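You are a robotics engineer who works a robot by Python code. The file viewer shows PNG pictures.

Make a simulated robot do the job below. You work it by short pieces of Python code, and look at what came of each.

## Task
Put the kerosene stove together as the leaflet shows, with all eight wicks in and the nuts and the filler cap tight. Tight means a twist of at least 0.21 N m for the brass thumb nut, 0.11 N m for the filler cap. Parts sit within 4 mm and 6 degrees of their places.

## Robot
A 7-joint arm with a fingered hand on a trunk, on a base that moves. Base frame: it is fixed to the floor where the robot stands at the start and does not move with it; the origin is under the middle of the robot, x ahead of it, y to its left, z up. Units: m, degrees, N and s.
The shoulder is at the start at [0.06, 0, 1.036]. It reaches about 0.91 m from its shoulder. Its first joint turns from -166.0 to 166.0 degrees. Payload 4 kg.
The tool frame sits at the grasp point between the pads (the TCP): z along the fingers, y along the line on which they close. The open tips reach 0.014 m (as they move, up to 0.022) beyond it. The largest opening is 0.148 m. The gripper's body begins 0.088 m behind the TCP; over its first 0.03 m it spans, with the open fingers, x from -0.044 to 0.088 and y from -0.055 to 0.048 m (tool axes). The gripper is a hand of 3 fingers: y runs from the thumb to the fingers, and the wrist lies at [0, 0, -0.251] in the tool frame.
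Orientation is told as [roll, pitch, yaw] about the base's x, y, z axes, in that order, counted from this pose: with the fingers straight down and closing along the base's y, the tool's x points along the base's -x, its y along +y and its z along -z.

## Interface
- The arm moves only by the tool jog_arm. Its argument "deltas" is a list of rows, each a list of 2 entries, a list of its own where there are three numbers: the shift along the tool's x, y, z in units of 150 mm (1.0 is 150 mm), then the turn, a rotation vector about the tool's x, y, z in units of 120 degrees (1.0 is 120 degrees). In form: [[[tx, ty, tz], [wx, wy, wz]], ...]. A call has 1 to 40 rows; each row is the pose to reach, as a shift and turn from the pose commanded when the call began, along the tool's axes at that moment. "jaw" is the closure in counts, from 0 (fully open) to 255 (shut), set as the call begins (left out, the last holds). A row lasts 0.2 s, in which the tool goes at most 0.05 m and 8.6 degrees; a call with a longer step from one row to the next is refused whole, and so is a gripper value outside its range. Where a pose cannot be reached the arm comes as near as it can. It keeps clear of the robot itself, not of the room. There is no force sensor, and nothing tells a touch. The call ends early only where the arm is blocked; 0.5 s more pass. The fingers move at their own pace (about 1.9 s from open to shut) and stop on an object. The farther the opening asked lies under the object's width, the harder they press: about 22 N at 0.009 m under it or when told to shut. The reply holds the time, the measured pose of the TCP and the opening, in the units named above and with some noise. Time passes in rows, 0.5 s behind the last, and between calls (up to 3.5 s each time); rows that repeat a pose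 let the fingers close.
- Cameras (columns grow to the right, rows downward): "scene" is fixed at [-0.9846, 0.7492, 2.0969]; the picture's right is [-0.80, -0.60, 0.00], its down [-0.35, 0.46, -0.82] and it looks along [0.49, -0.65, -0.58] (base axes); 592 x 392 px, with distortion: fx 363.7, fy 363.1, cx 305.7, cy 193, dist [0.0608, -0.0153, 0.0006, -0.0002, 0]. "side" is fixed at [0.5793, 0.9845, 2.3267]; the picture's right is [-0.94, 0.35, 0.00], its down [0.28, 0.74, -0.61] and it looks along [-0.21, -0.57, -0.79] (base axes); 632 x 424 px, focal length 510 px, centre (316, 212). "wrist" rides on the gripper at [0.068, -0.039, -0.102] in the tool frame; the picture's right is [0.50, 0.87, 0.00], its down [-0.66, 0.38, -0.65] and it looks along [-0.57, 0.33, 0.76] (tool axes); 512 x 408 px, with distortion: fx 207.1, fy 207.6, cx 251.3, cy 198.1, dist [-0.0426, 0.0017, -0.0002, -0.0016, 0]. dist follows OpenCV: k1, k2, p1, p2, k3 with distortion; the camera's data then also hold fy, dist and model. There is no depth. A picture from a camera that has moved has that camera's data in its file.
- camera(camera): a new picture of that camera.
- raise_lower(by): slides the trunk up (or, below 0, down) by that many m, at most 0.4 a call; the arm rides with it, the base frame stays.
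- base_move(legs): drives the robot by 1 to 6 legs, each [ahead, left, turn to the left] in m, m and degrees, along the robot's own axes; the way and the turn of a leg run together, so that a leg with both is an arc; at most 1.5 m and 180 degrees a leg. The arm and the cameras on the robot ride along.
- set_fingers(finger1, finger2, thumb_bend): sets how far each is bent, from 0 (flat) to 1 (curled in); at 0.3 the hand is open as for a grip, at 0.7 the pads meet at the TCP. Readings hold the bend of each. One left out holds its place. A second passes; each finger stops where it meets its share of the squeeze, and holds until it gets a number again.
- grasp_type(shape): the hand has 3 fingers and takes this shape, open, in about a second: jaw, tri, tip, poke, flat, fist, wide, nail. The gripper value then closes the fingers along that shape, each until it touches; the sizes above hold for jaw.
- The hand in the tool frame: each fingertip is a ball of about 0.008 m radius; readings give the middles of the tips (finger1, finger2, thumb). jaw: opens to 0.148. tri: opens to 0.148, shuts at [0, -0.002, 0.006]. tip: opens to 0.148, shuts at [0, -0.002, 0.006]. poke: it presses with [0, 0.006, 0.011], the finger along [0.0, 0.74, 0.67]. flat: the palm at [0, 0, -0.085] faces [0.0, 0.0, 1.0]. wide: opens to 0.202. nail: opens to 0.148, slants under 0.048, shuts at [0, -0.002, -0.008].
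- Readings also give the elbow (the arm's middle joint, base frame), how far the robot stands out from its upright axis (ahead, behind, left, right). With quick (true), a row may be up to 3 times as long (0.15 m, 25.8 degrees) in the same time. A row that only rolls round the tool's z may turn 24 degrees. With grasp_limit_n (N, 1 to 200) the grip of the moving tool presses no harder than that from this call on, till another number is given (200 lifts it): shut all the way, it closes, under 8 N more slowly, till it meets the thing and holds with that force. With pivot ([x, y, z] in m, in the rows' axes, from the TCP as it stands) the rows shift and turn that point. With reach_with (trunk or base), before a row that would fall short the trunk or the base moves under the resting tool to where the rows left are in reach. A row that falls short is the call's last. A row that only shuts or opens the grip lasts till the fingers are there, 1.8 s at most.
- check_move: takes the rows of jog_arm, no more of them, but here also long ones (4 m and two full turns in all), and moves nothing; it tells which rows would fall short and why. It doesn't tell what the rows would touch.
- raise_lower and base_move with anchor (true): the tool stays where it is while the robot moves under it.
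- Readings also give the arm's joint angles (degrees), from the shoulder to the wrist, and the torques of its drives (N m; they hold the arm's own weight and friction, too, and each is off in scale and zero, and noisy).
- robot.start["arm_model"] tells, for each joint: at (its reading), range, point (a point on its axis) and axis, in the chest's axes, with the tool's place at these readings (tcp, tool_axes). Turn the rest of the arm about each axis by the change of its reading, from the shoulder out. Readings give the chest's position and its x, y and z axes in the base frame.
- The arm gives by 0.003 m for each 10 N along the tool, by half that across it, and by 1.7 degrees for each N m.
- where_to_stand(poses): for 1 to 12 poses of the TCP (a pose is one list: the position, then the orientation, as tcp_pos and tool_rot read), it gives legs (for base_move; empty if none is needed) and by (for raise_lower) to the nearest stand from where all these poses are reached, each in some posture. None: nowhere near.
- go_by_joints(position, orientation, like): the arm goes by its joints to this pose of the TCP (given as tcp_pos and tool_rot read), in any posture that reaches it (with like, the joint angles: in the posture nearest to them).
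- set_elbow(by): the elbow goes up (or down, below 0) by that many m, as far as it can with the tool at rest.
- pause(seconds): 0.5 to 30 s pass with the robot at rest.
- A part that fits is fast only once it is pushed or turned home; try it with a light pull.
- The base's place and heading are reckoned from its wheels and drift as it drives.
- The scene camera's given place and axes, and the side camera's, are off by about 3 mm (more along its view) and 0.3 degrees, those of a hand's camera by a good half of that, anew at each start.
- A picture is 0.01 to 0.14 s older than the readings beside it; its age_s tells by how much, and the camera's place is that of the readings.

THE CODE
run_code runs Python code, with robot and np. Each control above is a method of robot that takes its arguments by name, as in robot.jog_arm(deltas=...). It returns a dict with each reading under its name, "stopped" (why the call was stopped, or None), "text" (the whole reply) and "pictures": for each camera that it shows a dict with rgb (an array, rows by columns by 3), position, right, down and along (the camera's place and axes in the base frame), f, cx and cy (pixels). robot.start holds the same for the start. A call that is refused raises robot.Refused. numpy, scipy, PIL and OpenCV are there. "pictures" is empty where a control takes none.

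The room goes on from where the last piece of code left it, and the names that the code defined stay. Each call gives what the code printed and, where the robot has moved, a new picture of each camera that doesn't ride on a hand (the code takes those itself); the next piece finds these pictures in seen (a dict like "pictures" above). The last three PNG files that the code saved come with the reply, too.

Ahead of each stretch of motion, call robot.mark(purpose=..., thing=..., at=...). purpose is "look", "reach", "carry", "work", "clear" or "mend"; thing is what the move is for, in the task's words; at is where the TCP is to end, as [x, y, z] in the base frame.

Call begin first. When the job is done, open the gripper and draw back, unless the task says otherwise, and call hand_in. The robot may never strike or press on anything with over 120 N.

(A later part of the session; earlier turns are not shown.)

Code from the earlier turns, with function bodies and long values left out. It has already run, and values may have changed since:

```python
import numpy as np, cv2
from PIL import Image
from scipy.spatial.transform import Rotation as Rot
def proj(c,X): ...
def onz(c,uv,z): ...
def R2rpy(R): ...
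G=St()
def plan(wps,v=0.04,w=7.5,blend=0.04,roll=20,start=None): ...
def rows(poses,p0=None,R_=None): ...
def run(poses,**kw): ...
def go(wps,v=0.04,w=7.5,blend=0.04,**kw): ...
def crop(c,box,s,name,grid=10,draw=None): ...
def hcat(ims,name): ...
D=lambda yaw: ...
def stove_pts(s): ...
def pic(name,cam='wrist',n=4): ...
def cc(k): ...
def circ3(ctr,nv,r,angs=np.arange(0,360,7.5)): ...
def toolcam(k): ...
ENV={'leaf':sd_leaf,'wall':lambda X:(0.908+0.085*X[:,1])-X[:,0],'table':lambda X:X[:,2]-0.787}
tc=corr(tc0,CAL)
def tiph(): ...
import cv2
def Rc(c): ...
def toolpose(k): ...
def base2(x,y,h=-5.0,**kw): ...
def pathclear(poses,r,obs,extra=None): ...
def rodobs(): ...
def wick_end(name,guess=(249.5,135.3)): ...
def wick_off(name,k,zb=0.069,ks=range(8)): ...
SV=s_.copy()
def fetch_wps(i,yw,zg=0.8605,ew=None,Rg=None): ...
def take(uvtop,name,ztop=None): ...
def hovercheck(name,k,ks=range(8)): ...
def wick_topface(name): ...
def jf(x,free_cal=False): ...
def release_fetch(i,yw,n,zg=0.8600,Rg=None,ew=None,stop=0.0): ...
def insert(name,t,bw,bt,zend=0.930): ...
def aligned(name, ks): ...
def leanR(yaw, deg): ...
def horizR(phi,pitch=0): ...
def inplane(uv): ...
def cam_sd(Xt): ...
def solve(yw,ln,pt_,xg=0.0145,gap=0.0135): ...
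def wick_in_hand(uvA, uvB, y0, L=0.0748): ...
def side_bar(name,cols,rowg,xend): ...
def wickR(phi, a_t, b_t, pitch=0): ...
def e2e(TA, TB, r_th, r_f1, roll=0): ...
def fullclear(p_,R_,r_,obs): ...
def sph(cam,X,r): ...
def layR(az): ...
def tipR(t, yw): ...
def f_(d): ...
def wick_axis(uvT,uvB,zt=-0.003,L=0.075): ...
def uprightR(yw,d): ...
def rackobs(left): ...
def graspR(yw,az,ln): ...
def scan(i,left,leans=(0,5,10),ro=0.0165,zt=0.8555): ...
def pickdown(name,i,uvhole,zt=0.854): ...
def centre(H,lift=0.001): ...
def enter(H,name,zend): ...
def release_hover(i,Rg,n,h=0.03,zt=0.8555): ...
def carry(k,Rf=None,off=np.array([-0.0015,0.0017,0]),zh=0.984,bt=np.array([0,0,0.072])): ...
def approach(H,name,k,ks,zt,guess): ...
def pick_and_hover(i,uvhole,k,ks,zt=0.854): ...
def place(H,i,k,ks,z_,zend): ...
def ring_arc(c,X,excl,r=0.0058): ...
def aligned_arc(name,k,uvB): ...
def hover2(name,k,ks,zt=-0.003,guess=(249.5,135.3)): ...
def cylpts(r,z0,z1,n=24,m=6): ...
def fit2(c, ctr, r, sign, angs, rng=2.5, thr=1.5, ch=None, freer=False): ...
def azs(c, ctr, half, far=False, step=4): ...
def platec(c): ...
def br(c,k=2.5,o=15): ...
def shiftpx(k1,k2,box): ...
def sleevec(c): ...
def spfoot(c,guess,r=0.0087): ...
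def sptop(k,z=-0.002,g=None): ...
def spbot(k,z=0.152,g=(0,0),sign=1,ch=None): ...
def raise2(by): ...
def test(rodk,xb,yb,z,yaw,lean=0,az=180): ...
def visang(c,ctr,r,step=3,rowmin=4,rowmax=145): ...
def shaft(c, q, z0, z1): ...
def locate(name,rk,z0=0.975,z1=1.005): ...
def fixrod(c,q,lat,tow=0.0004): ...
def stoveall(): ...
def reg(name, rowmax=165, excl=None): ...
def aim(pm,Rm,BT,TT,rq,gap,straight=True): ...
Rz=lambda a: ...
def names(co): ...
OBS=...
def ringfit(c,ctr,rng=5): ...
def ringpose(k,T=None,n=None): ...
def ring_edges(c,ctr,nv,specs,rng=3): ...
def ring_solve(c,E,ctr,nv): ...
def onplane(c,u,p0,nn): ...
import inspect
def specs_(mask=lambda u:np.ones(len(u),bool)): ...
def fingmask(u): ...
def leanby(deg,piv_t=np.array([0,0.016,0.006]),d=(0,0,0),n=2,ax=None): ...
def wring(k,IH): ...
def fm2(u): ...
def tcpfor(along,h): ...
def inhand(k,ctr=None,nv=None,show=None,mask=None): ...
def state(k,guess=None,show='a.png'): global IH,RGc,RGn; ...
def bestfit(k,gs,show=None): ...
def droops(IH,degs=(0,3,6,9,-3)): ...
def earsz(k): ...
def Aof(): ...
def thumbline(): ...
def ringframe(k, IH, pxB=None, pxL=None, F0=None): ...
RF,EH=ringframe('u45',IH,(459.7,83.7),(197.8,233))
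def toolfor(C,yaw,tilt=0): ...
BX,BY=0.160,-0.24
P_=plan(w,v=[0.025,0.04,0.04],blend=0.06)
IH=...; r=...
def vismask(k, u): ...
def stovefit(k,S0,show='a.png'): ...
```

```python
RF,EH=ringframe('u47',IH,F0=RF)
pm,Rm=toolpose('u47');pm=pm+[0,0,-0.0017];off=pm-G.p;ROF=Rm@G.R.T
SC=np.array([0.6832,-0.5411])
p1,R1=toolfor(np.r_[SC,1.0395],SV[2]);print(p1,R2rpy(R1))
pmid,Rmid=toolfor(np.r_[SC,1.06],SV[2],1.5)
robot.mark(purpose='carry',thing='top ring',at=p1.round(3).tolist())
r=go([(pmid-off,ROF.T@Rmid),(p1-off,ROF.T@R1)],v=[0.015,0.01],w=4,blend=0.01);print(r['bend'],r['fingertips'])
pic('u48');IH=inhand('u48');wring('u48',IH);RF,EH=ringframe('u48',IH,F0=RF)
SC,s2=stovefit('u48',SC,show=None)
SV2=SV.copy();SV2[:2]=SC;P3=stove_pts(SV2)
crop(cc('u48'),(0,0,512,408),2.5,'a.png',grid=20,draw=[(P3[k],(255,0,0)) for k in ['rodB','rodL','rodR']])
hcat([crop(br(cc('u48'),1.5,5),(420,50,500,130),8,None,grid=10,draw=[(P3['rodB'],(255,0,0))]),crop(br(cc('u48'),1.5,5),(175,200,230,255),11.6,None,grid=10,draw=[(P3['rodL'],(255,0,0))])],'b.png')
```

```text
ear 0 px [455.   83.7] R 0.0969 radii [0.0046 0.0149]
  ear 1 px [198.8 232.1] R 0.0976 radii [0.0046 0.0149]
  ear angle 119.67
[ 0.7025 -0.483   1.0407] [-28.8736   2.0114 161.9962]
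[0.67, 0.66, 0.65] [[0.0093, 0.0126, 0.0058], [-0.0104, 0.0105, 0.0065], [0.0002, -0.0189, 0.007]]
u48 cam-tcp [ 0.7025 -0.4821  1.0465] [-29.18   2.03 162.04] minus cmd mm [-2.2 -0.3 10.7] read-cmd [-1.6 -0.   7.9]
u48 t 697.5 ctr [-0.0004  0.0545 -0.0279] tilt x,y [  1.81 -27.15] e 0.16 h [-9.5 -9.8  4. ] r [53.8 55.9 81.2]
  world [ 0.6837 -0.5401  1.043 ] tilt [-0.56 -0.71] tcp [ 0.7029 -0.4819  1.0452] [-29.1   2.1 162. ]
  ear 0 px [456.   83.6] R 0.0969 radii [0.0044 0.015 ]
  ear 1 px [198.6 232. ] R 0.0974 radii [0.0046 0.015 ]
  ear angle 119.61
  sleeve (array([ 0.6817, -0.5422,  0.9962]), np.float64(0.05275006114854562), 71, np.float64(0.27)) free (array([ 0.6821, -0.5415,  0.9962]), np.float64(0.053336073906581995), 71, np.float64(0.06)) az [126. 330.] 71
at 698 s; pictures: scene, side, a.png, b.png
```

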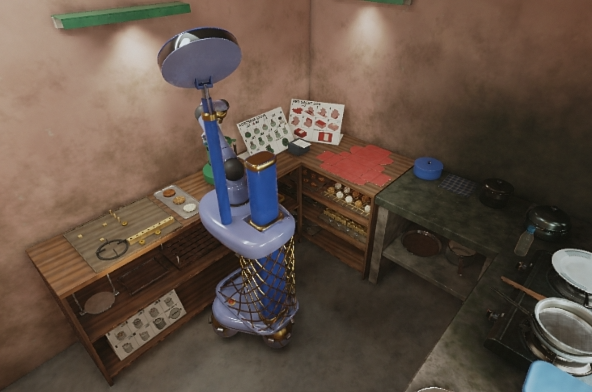

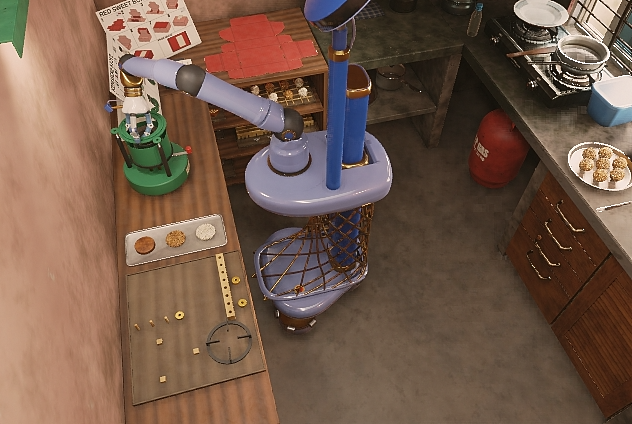

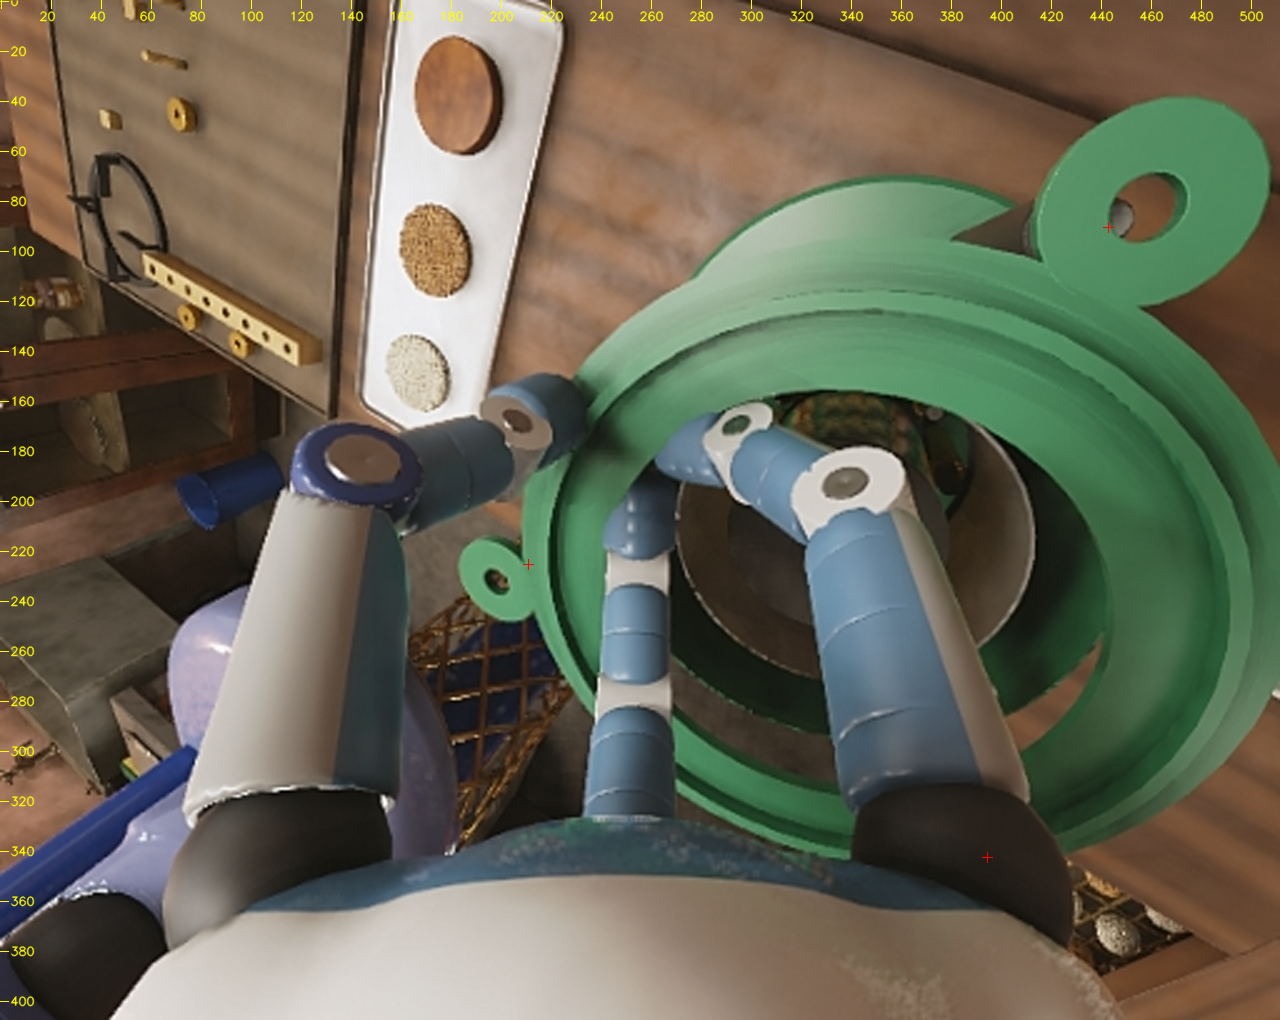

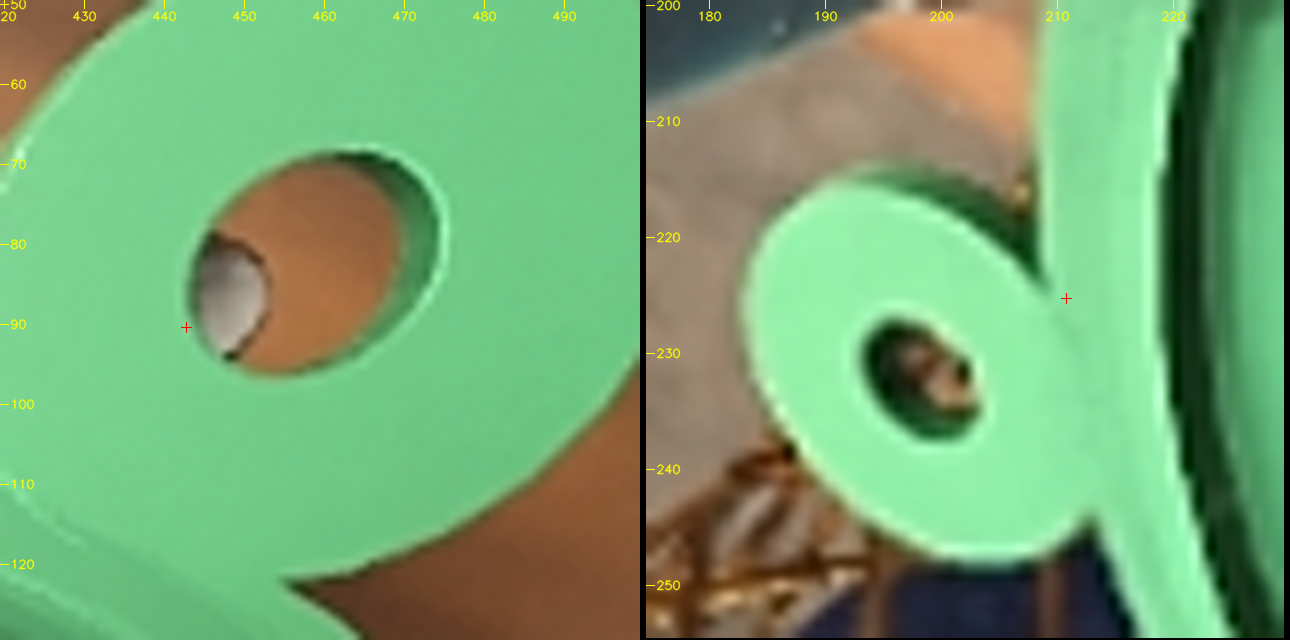

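```python
Z=np.array([0,0,1.])
def reg2(k,SC0):
    c=dict(cc(k));A_=np.arange(0,360,2.);S0=np.r_[SC0[:2]-[0.0004,0.0009],0.9962]
    u=proj(c,circ3(S0,Z,0.0527,A_));A2=A_[vismask(k,u)]
    s_=fit2(c,S0,0.0527,'ridge',A2,rng=4,thr=8,freer=True)
    h=c['position'][2]-0.9962;dz=h*(0.05275/s_[1]-1);c['position']=np.array(c['position'])+[0,0,dz]
    s2=fit2(c,s_[0],0.05275,'ridge',A2,rng=3,thr=8)
    Rm=Rc(c).T@Rc(tc);pm=np.array(c['position'])-Rm@tc['position']
    ctr=s2[0][:2]+[0.0004,0.0009]
    print(k,'dz',round(dz*1e3,1),'stove',ctr,s2[2:4],'tcp',pm)
    Cw=pm+Rm@IH[0];Fw=Rm@RF
    print('  ring',Cw,'yaw',np.degrees(np.arctan2(Fw[1,0],Fw[0,0])).round(2),'tilt',np.degrees(Fw[:2,2]).round(2),'ears',[(pm+Rm@x).round(4) for x in EH])
    return c,pm,Rm,ctr
c,pm,Rm,SC=reg2('u48',SC)
SV2[:2]=SC;P3=stove_pts(SV2);print(P3['rodB'],P3['rodL'])
crop(br(c,1.5,5),(380,55,490,125),11,'a.png',grid=10,draw=[(P3['rodB'],(255,0,0)),(circ3(P3['rodB'],Z,0.003),(255,0,0)),(circ3(P3['rodB']-[0,0,0.002],Z,0.0042),(0,0,255)),(circ3(np.r_[P3['rodB'][:2],1.006],Z,0.0073),(255,0,255))]);
```

```text
u48 dz -1.8 stove [ 0.6834 -0.5403] (71, np.float64(0.06)) tcp [ 0.7029 -0.4819  1.0434]
  ring [ 0.6837 -0.5401  1.0413] yaw -6.46 tilt [-0.56 -0.71] ears [array([ 0.78  , -0.5506,  1.0415]), array([ 0.645 , -0.4506,  1.0415])]
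[ 0.7804 -0.5511  1.0272] [ 0.6443 -0.4509  1.0272]
at 698 s; pictures: a.png
```

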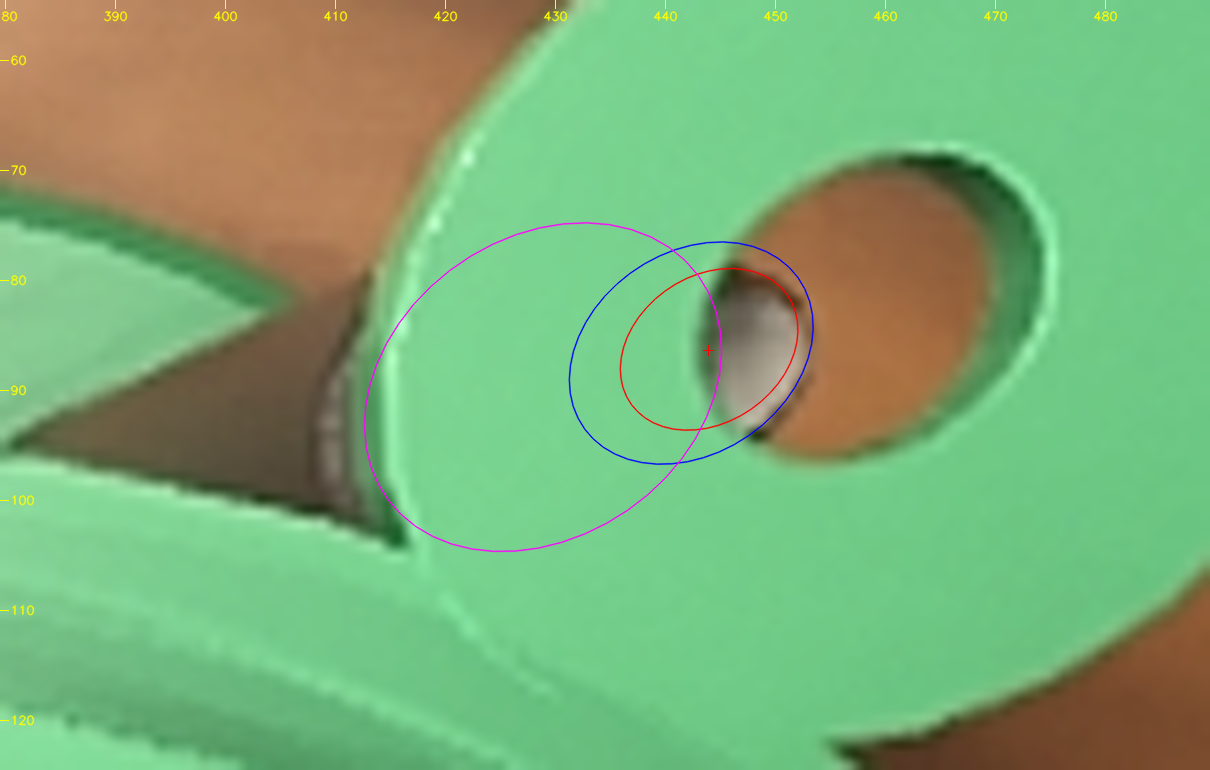

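```python
off=pm-G.p;ROF=Rm@G.R.T
pA,RA=toolfor(np.r_[SC,1.035],SV[2]);pB,RB=toolfor(np.r_[SC,1.0305],SV[2]);pC,RC_=toolfor(np.r_[SC,1.026],SV[2])
robot.mark(purpose='carry',thing='top ring',at=[0.703,-0.482,1.016])
r=run([(pA-off,ROF.T@RA),(pB-off,ROF.T@RB),(pC-off,ROF.T@RC_)]);print(r['bend'],r['fingertips'],r['joint torques'])
pic('u49');IH=inhand('u49');RF,EH=ringframe('u49',IH,F0=RF)
c,pm,Rm,SC=reg2('u49',SC);SV2[:2]=SC;P3=stove_pts(SV2)
crop(c,(150,0,512,408),2.5,'a.png',grid=20,draw=[(P3[k],(255,0,0)) for k in ['rodB','rodL','rodR']])
hcat([crop(br(c,1.5,5),(420,50,500,130),8,None,grid=10,draw=[(P3['rodB'],(255,0,0))]),crop(br(c,1.5,5),(175,200,230,255),11.6,None,grid=10,draw=[(P3['rodL'],(255,0,0))])],'b.png')
```

```text
[0.67, 0.66, 0.65] [[0.0093, 0.0126, 0.0058], [-0.0104, 0.0105, 0.0065], [0.0002, -0.0203, 0.0069]] [-0.83, -11.63, -3.29, -3.65, 0.59, 0.3, -0.06]
u49 cam-tcp [ 0.702  -0.4823  1.0293] [-28.04   1.48 161.92] minus cmd mm [-2.4 -0.3  9.5] read-cmd [-0.7 -0.2  9.9]
u49 t 698.5 ctr [-0.0004  0.0543 -0.028 ] tilt x,y [  1.68 -27.27] e 0.14 h [-9.6 -9.8  4.8] r [53.7 55.8 82.3]
  ear 0 px [458.2  82.7] R 0.0973 radii [0.0048 0.015 ]
  ear 1 px [197.9 232.4] R 0.0975 radii [0.0045 0.0149]
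  ear angle 119.89
u49 dz -0.5 stove [ 0.6832 -0.5399] (64, np.float64(0.1)) tcp [ 0.7029 -0.4823  1.0289]
  ring [ 0.6836 -0.5402  1.0281] yaw -6.64 tilt [0.31 0.33] ears [array([ 0.7803, -0.5514,  1.0275]), array([ 0.645 , -0.4507,  1.0281])]
at 698 s; pictures: scene, side, a.png, b.png
```

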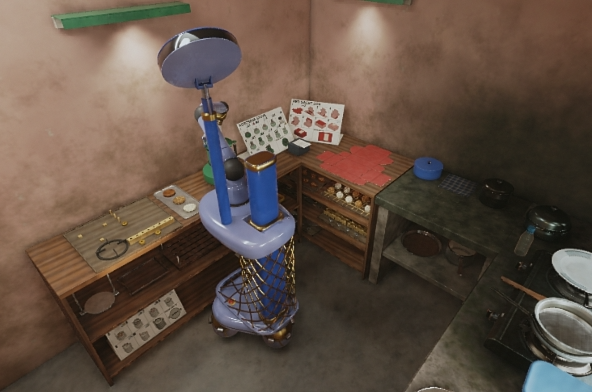

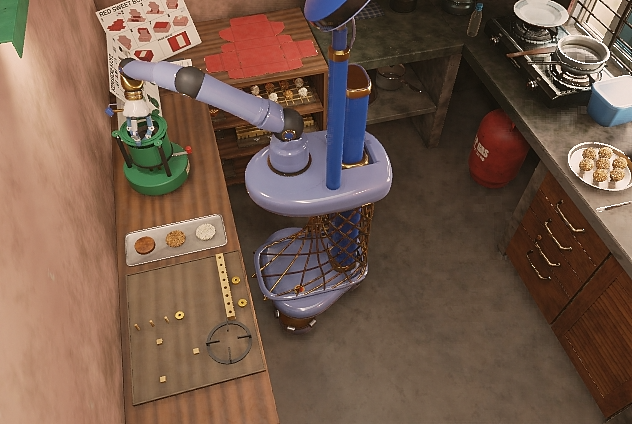

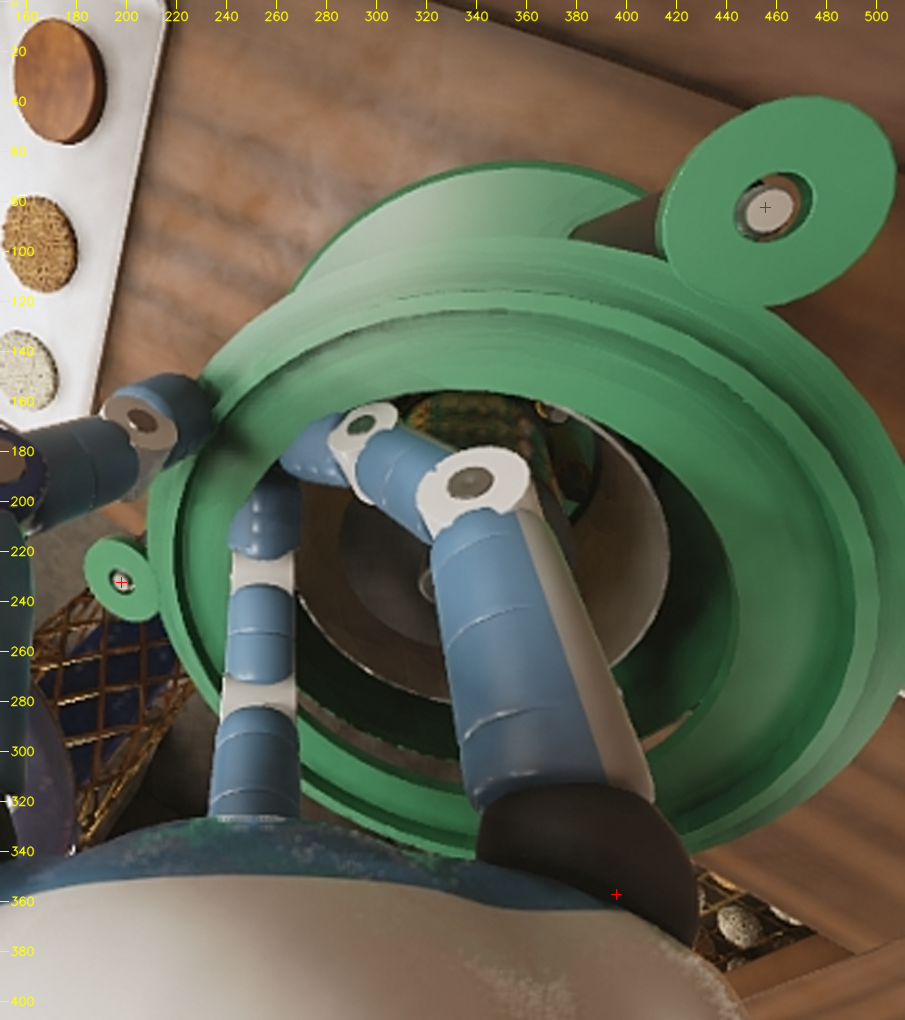

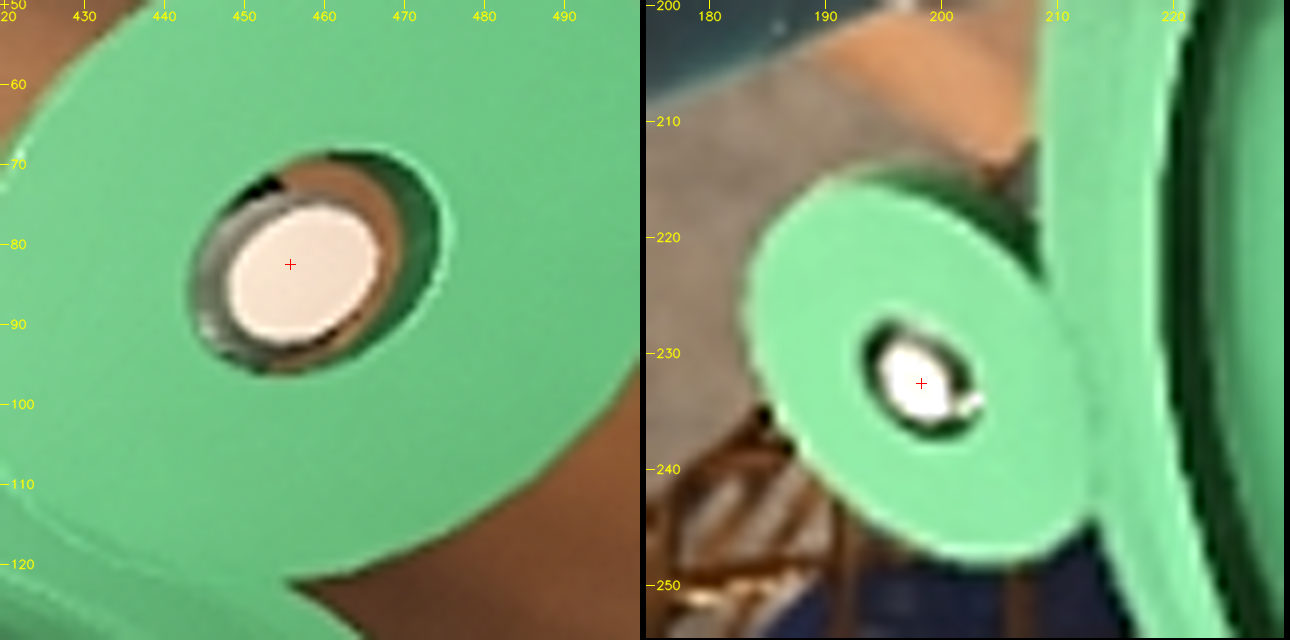

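```python
r=run([(G.p+[-0.0002,0.0002,-d_],G.R) for d_ in (0.005,0.010,0.0148)]);print(r['bend'],r['fingertips'],r['joint torques'])
pic('u50');IH=inhand('u50');RF,EH=ringframe('u50',IH,F0=RF)
c,pm,Rm,SC=reg2('u50',SC);print(pm+np.array(r['fingertips'])@Rm.T)
crop(c,(150,0,512,408),2.5,'a.png',grid=20);
```

```text
[0.67, 0.67, 0.65] [[0.0085, 0.0113, 0.0063], [-0.0092, 0.0099, 0.0055], [0.0002, -0.0203, 0.0069]] [-0.74, -11.11, -3.3, -3.67, 0.42, 0.19, -0.06]
u50 cam-tcp [ 0.7037 -0.4814  1.0152] [-28.13   1.62 161.98] minus cmd mm [-0.5  0.4 10.3] read-cmd [-2.7 -0.6  8.4]
u50 t 699.5 ctr [-0.0004  0.0541 -0.0279] tilt x,y [  1.2  -27.23] e 0.15 h [-9.5 -8.5  4.8] r [54.7 55.5 82. ]
  ear 0 px [457.6  82.2] R 0.0973 radii [0.0049 0.0149]
  ear 1 px [197.9 232.3] R 0.0977 radii [0.005  0.0149]
  ear angle 120.05
u50 dz -0.4 stove [ 0.6828 -0.5398] (69, np.float64(0.12)) tcp [ 0.7027 -0.4819  1.0139]
  ring [ 0.6835 -0.5397  1.013 ] yaw -6.46 tilt [-0.24  0.41] ears [array([ 0.7802, -0.5507,  1.0126]), array([ 0.6445, -0.4502,  1.0126])]
[[ 0.7089 -0.4913  1.0032]
 [ 0.6923 -0.485   1.0041]
 [ 0.7093 -0.4618  1.0173]]
at 699 s; pictures: scene, side, a.png
```

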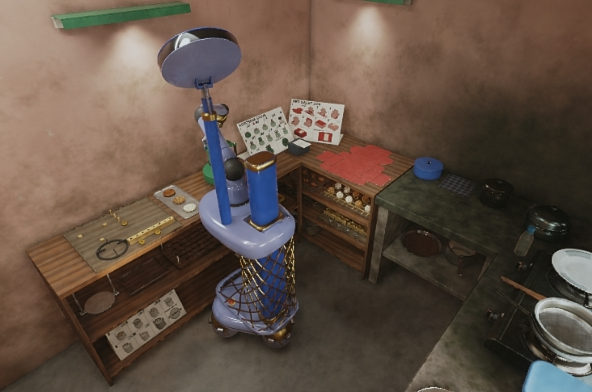

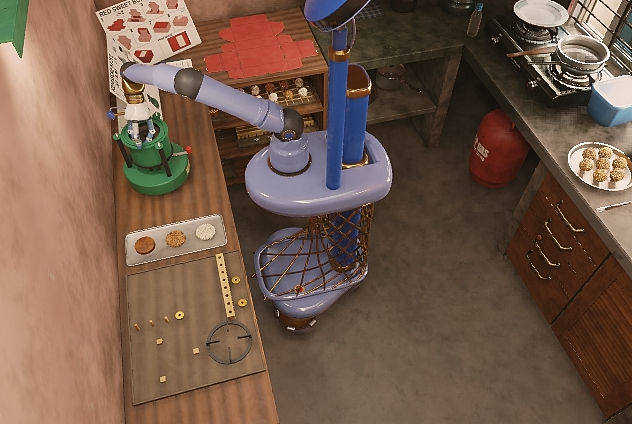

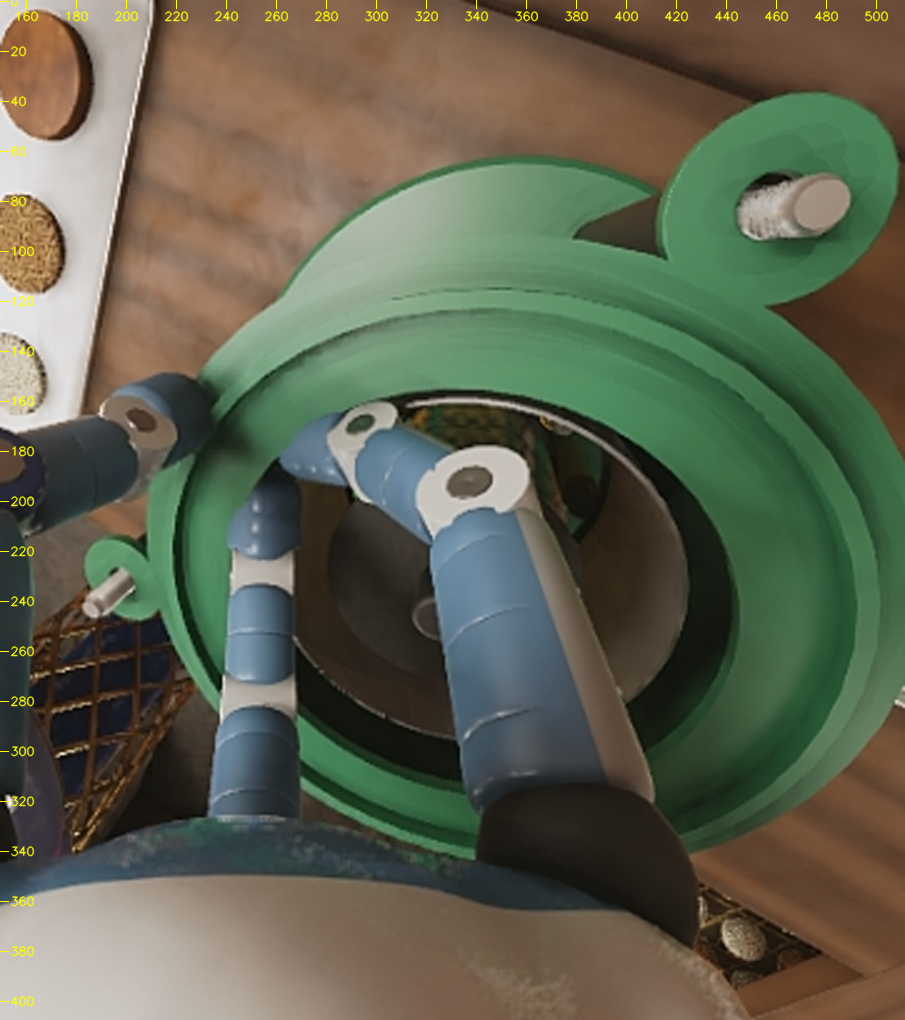

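```python
ein=-(Rm@np.array([0,-1,0]));ein[2]=0;ein/=np.linalg.norm(ein);print(ein)
robot.mark(purpose='clear',thing='top ring',at=[0.685,-0.52,1.09])
r=run([(G.p+ein*0.005+[0,0,0.0015],G.R),(G.p+ein*0.010+[0,0,0.005],G.R),(G.p+ein*0.015+[0,0,0.014],G.R),(G.p+ein*0.02+[0,0,0.03],G.R)],jaw=196);print(r['bend'],r['fingertips'],r['joint torques'])
pic('u51');c=cc('u51')
crop(c,(100,0,512,408),2.5,'a.png',grid=20);
print(OBS.keys() if isinstance(OBS,dict) else OBS, ENV.keys() if isinstance(ENV,dict) else ENV)
```

```text
[-0.2953 -0.9554  0.    ]
[0.58, 0.58, 0.57] [[0.0271, 0.0166, 0.0058], [-0.0257, 0.0157, 0.0061], [-0.0001, -0.0322, 0.0059]] [0.2, -11.0, -2.94, -3.81, 0.49, 0.37, -0.09]
u51 cam-tcp [ 0.6955 -0.5013  1.0441] [-27.79   1.56 162.  ] minus cmd mm [-2.9 -0.4  9.2] read-cmd [-1.5 -1.2  8.9]
dict_keys(['rack', 'mat', 'nut1', 'nut2', 'sup', 'nut3', 'ring', 'pr0', 'pr1', 'pr2', 'pr3', 'ear0', 'peg0', 'ear1', 'peg1', 'ear2', 'peg2']) dict_keys(['leaf', 'wall', 'table'])
at 701 s; pictures: scene, side, a.png
```

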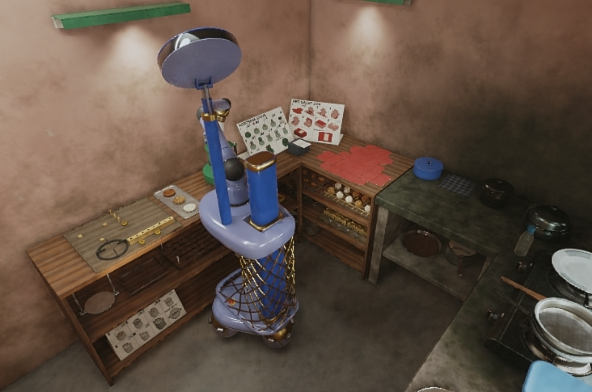

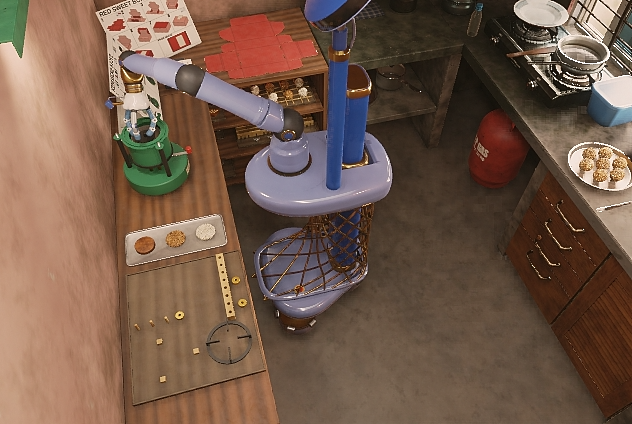

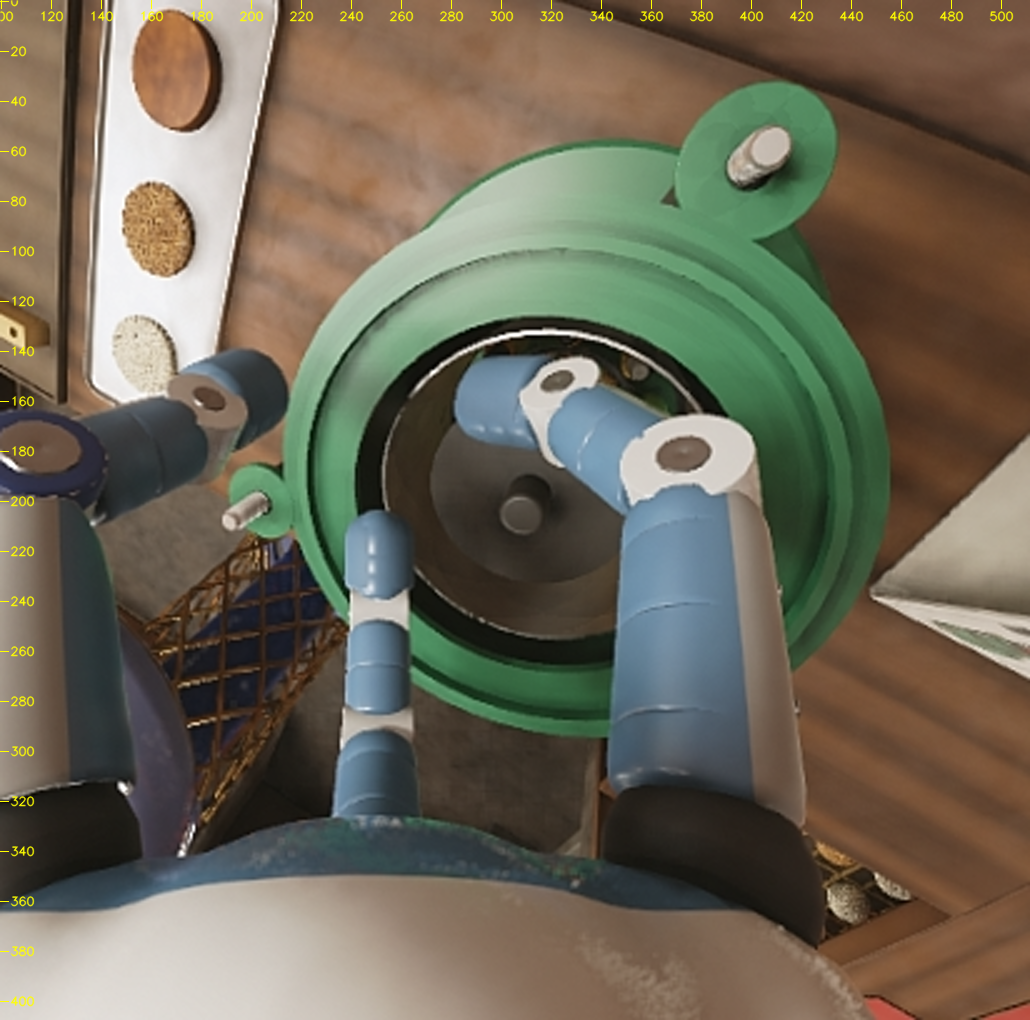

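```python
def fm3(u):
    m=np.ones(len(u),bool)
    m&=~((u[:,0]>234)&(u[:,0]<268)&(u[:,1]>200))
    m&=~((u[:,0]>340)&(u[:,1]>162)&(u[:,0]<425))
    return m
c=cc('u51');ctr,nv=np.r_[SC,1.010],Z.copy()
for rg in [6,4,2]:
    E=ring_edges(c,ctr,nv,specs_(fm3),rng=rg);ctr,nv,e=ring_solve(c,E,ctr,nv)
print('ring',ctr,np.degrees(nv[:2]),e)
A_=np.arange(0,360,2.);S0=np.r_[SC-[0.0004,0.0009],0.9962];u=proj(c,circ3(S0,Z,0.0527,A_));s_=fit2(c,S0,0.0527,'ridge',A_[fm3(u)&(u[:,0]<380)],rng=3,thr=8,freer=True);print('sleeve',s_[:4],'dz',(c['position'][2]-0.9962)*(0.05275/s_[1]-1))
for k in ['p2','p3']:
    crop(cc(k),(0,0,512,408),2,k+'.png',grid=20)
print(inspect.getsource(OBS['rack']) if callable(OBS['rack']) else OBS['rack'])
```

```text
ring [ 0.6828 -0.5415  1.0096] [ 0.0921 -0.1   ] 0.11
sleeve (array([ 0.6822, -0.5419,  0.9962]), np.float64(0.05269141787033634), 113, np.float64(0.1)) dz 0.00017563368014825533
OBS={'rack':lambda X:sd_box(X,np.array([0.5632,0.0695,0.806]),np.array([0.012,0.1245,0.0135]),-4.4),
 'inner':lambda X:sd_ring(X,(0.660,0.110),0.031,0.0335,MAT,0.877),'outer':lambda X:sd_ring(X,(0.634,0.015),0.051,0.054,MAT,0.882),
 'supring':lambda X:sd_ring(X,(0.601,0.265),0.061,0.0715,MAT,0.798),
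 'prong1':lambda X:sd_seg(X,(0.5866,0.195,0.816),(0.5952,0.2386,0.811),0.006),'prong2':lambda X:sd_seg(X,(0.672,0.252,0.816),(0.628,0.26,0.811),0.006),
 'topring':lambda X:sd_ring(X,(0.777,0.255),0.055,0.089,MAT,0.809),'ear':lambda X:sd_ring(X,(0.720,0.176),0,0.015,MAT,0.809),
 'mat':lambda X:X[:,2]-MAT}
at 701 s; pictures: p2.png, p3.png
```

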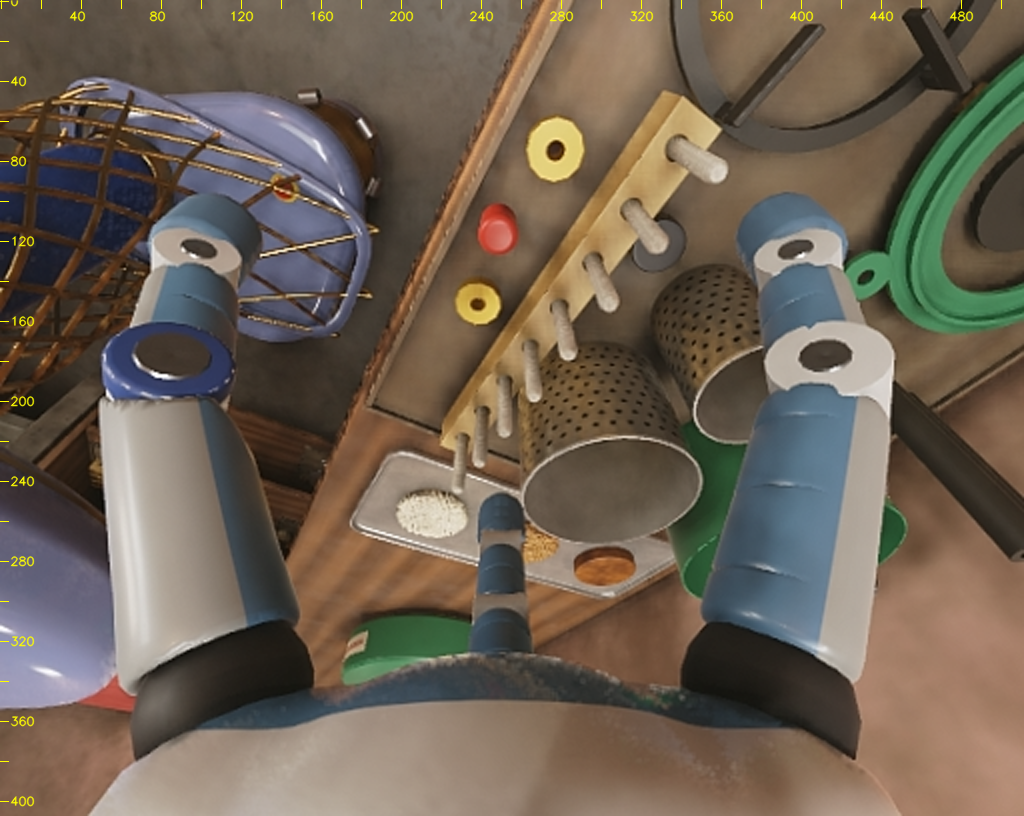

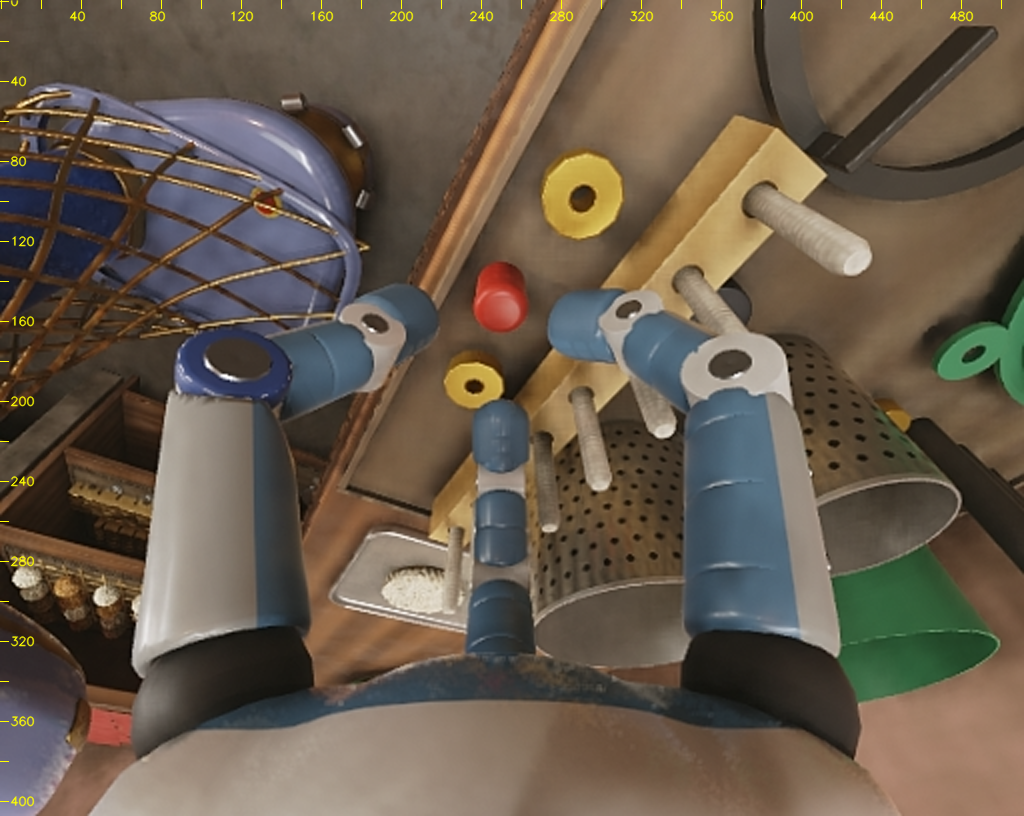

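```python
def Rmix(Ra,Rb,t): return (Rot.from_matrix(Ra)*Rot.from_rotvec(t*(Rot.from_matrix(Ra).inv()*Rot.from_matrix(Rb)).as_rotvec())).as_matrix()
def cnt(r): return int(round(255*(1-2*(r-0.008)/0.202)))
N1=np.array([0.522,0.060,0.8015]);YN=-94.4
Rn=D(YN)
w=[(G.p+[-0.005,0.01,0.055],Rmix(G.R,Rn,0.1)),(np.array([0.57,-0.15,1.0]),Rmix(G.R,Rn,0.65)),(np.r_[N1[:2]+[0,-0.02],0.88],Rn),(np.r_[N1[:2],0.842],Rn)]
P_=plan(w,v=[0.03,0.045,0.045,0.025],w=8,blend=0.05);print(len(P_),robot.check_move(deltas=rows(P_))['text'])
print(pathclear(P_,0.03,{**rodobs(),'rack':OBS['rack'],**ENV}))
robot.mark(purpose='reach',thing='brass thumb nut',at=[0.522,0.060,0.806])
r=run(P_,jaw=cnt(0.027));print(r['bend'],r['fingertips'],r['joint angles'],r['joint torques'])
pic('n1');c=cc('n1');crop(c,(130,40,400,280),4.5,'a.png',grid=10,draw=[(circ3(N1,Z,0.014),)]);
```

```text
18 every row is in reach
fingertips at the last pose, as now bent (base frame): [[0.546, 0.087, 0.845], [0.542, 0.035, 0.845], [0.496, 0.065, 0.845]]
(13.0, 'rack', 'f1-d', array([0.522, 0.06 , 0.842]))
[0.6, 0.6, 0.6] [[0.0228, 0.0139, 0.0058], [-0.0229, 0.0134, 0.0061], [-0.0003, -0.0274, 0.0063]] [-69.5, 45.9, -23.9, 111.4, 35.8, 29.2, 19.9] [0.23, -9.79, -1.88, -2.45, 0.17, -0.04, -0.07]
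n1 cam-tcp [0.5272 0.062  0.851 ] [  0.77   0.39 -94.97] minus cmd mm [5.2 2.  9. ] read-cmd [5.3 3.  8.6]
at 705 s; pictures: scene, side, a.png
```

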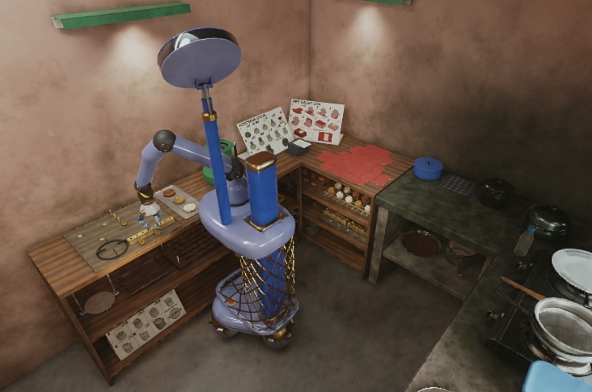

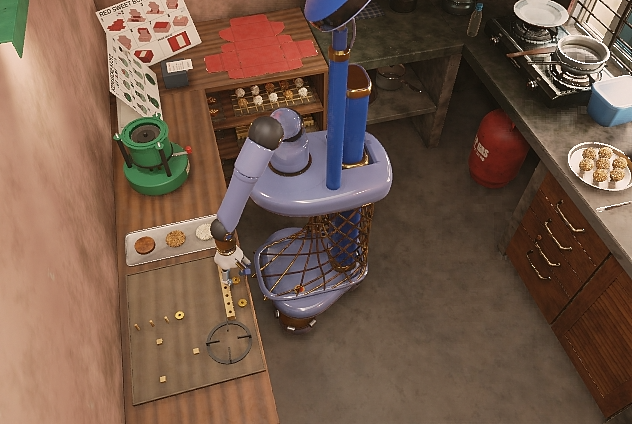

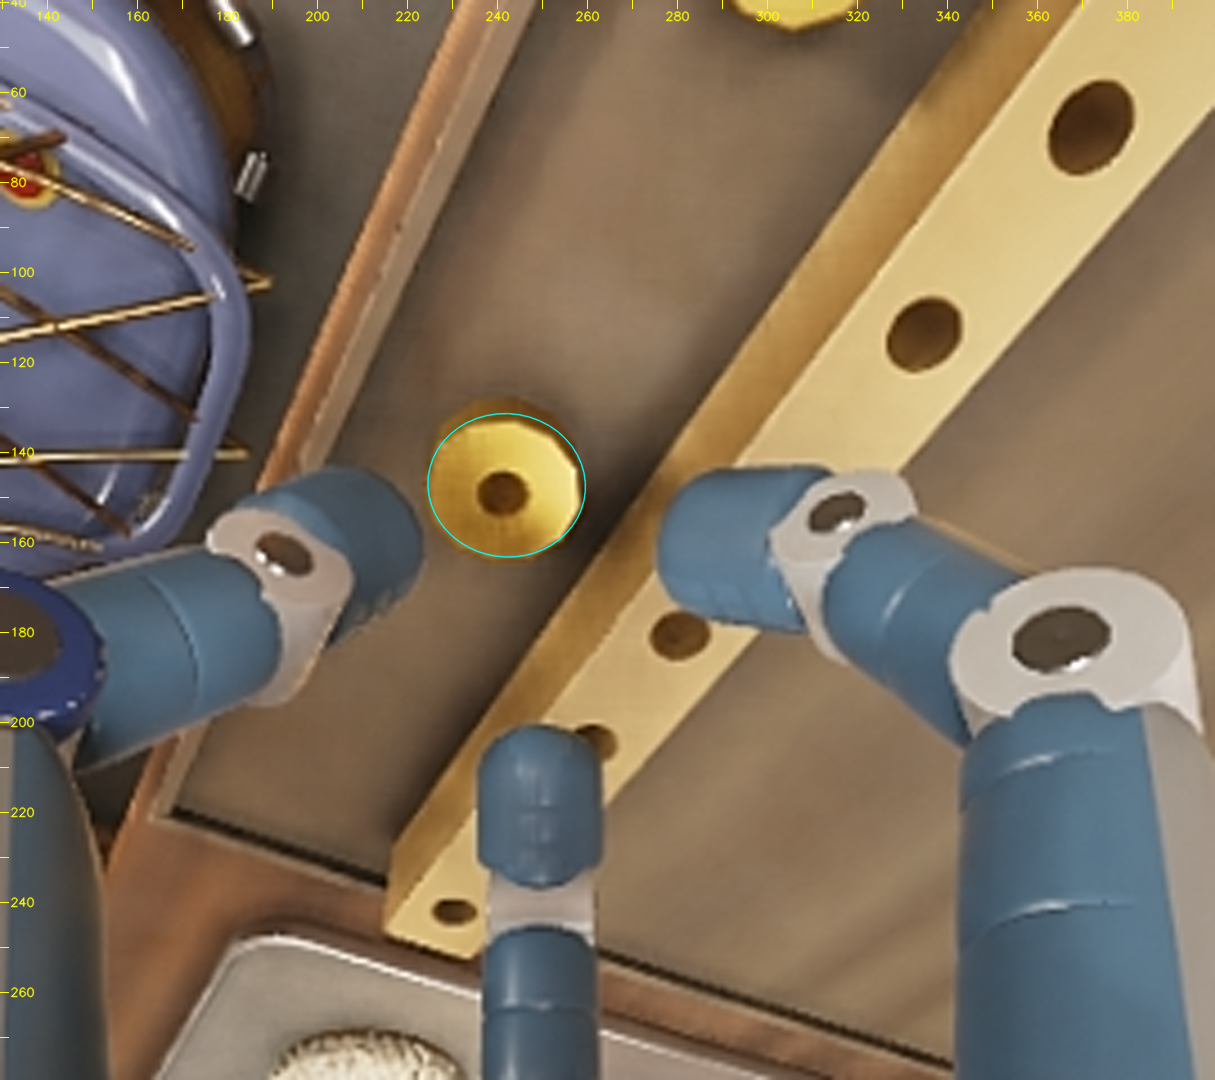

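```python
def holefit(c,X,r=0.0044,sign=1,ch=None,rng=3,freer=True):
    s=fit2(c,np.array(X,float),r,sign,np.arange(0,360,10.),rng=rng,thr=3,ch=ch,freer=freer);return s
X=onz(c,(241.2,149.2),0.8015);s=holefit(c,X);print(s[:4]);N1=s[0]
pm,Rm=toolpose('n1');print(pm,R2rpy(Rm))
print('rack top edge',onz(c,[(350,64),(294,142),(216,245)],0.816))
print('rack foot',onz(c,[(330,68),(262,165)],0.789))
print('rim inner',onz(c,[(246,42),(203,142)],0.794))
print('nut outline',np.linalg.norm(onz(c,[(257.8,148),(225,150),(241,163.5)],0.8015)-N1,axis=1))
```

```text
(array([0.5218, 0.0587, 0.8015]), np.float64(0.004529105710559993), 36, np.float64(0.08))
[0.5273 0.0625 0.8508] [  0.7869   0.347  -94.9872]
rack top edge [[ 0.5543  0.1421  0.816 ]
 [ 0.5509  0.087   0.816 ]
 [ 0.5391 -0.0505  0.816 ]]
rack foot [[0.5553 0.1358 0.789 ]
 [0.5478 0.0459 0.789 ]]
rim inner [[0.4966 0.1245 0.794 ]
 [0.4919 0.0482 0.794 ]]
nut outline [0.0133 0.0131 0.0132]
at 705 s; pictures: none, as the robot has not moved
```

```python
off=pm-G.p;ROF=Rm@G.R.T;Rcm=ROF.T@D(YN)
T=np.r_[N1[:2]+[-0.0015,0],0.8050]
r=go([(T+[0,0,0.02]-off,Rcm),(T-off,Rcm)],v=[0.018,0.01],blend=0.004,jaw=cnt(0.024));print(r['bend'],r['fingertips'],r['joint torques'])
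pic('n2');pm,Rm=toolpose('n2');c=cc('n2');s=holefit(c,N1);print(s[:4],pm,R2rpy(Rm))
crop(c,(160,100,340,260),6,'a.png',grid=10,draw=[(circ3(N1,Z,0.0135),)]);
```

```text
[0.62, 0.62, 0.61] [[0.0209, 0.011, 0.0053], [-0.0203, 0.0103, 0.0062], [0.0009, -0.0238, 0.0064]] [0.68, -9.55, -2.57, -2.56, 0.03, -0.45, -0.08]
n2 cam-tcp [0.5185 0.0591 0.8062] [ -0.18   0.02 -94.5 ] minus cmd mm [3.5 2.9 9.9] read-cmd [6.1 1.9 8.9]
(array([0.5221, 0.059 , 0.8015]), np.float64(0.004564807426856169), 36, np.float64(0.06)) [0.5198 0.0586 0.8056] [ -0.1897   0.0124 -94.5011]
at 706 s; pictures: scene, side, a.png
```

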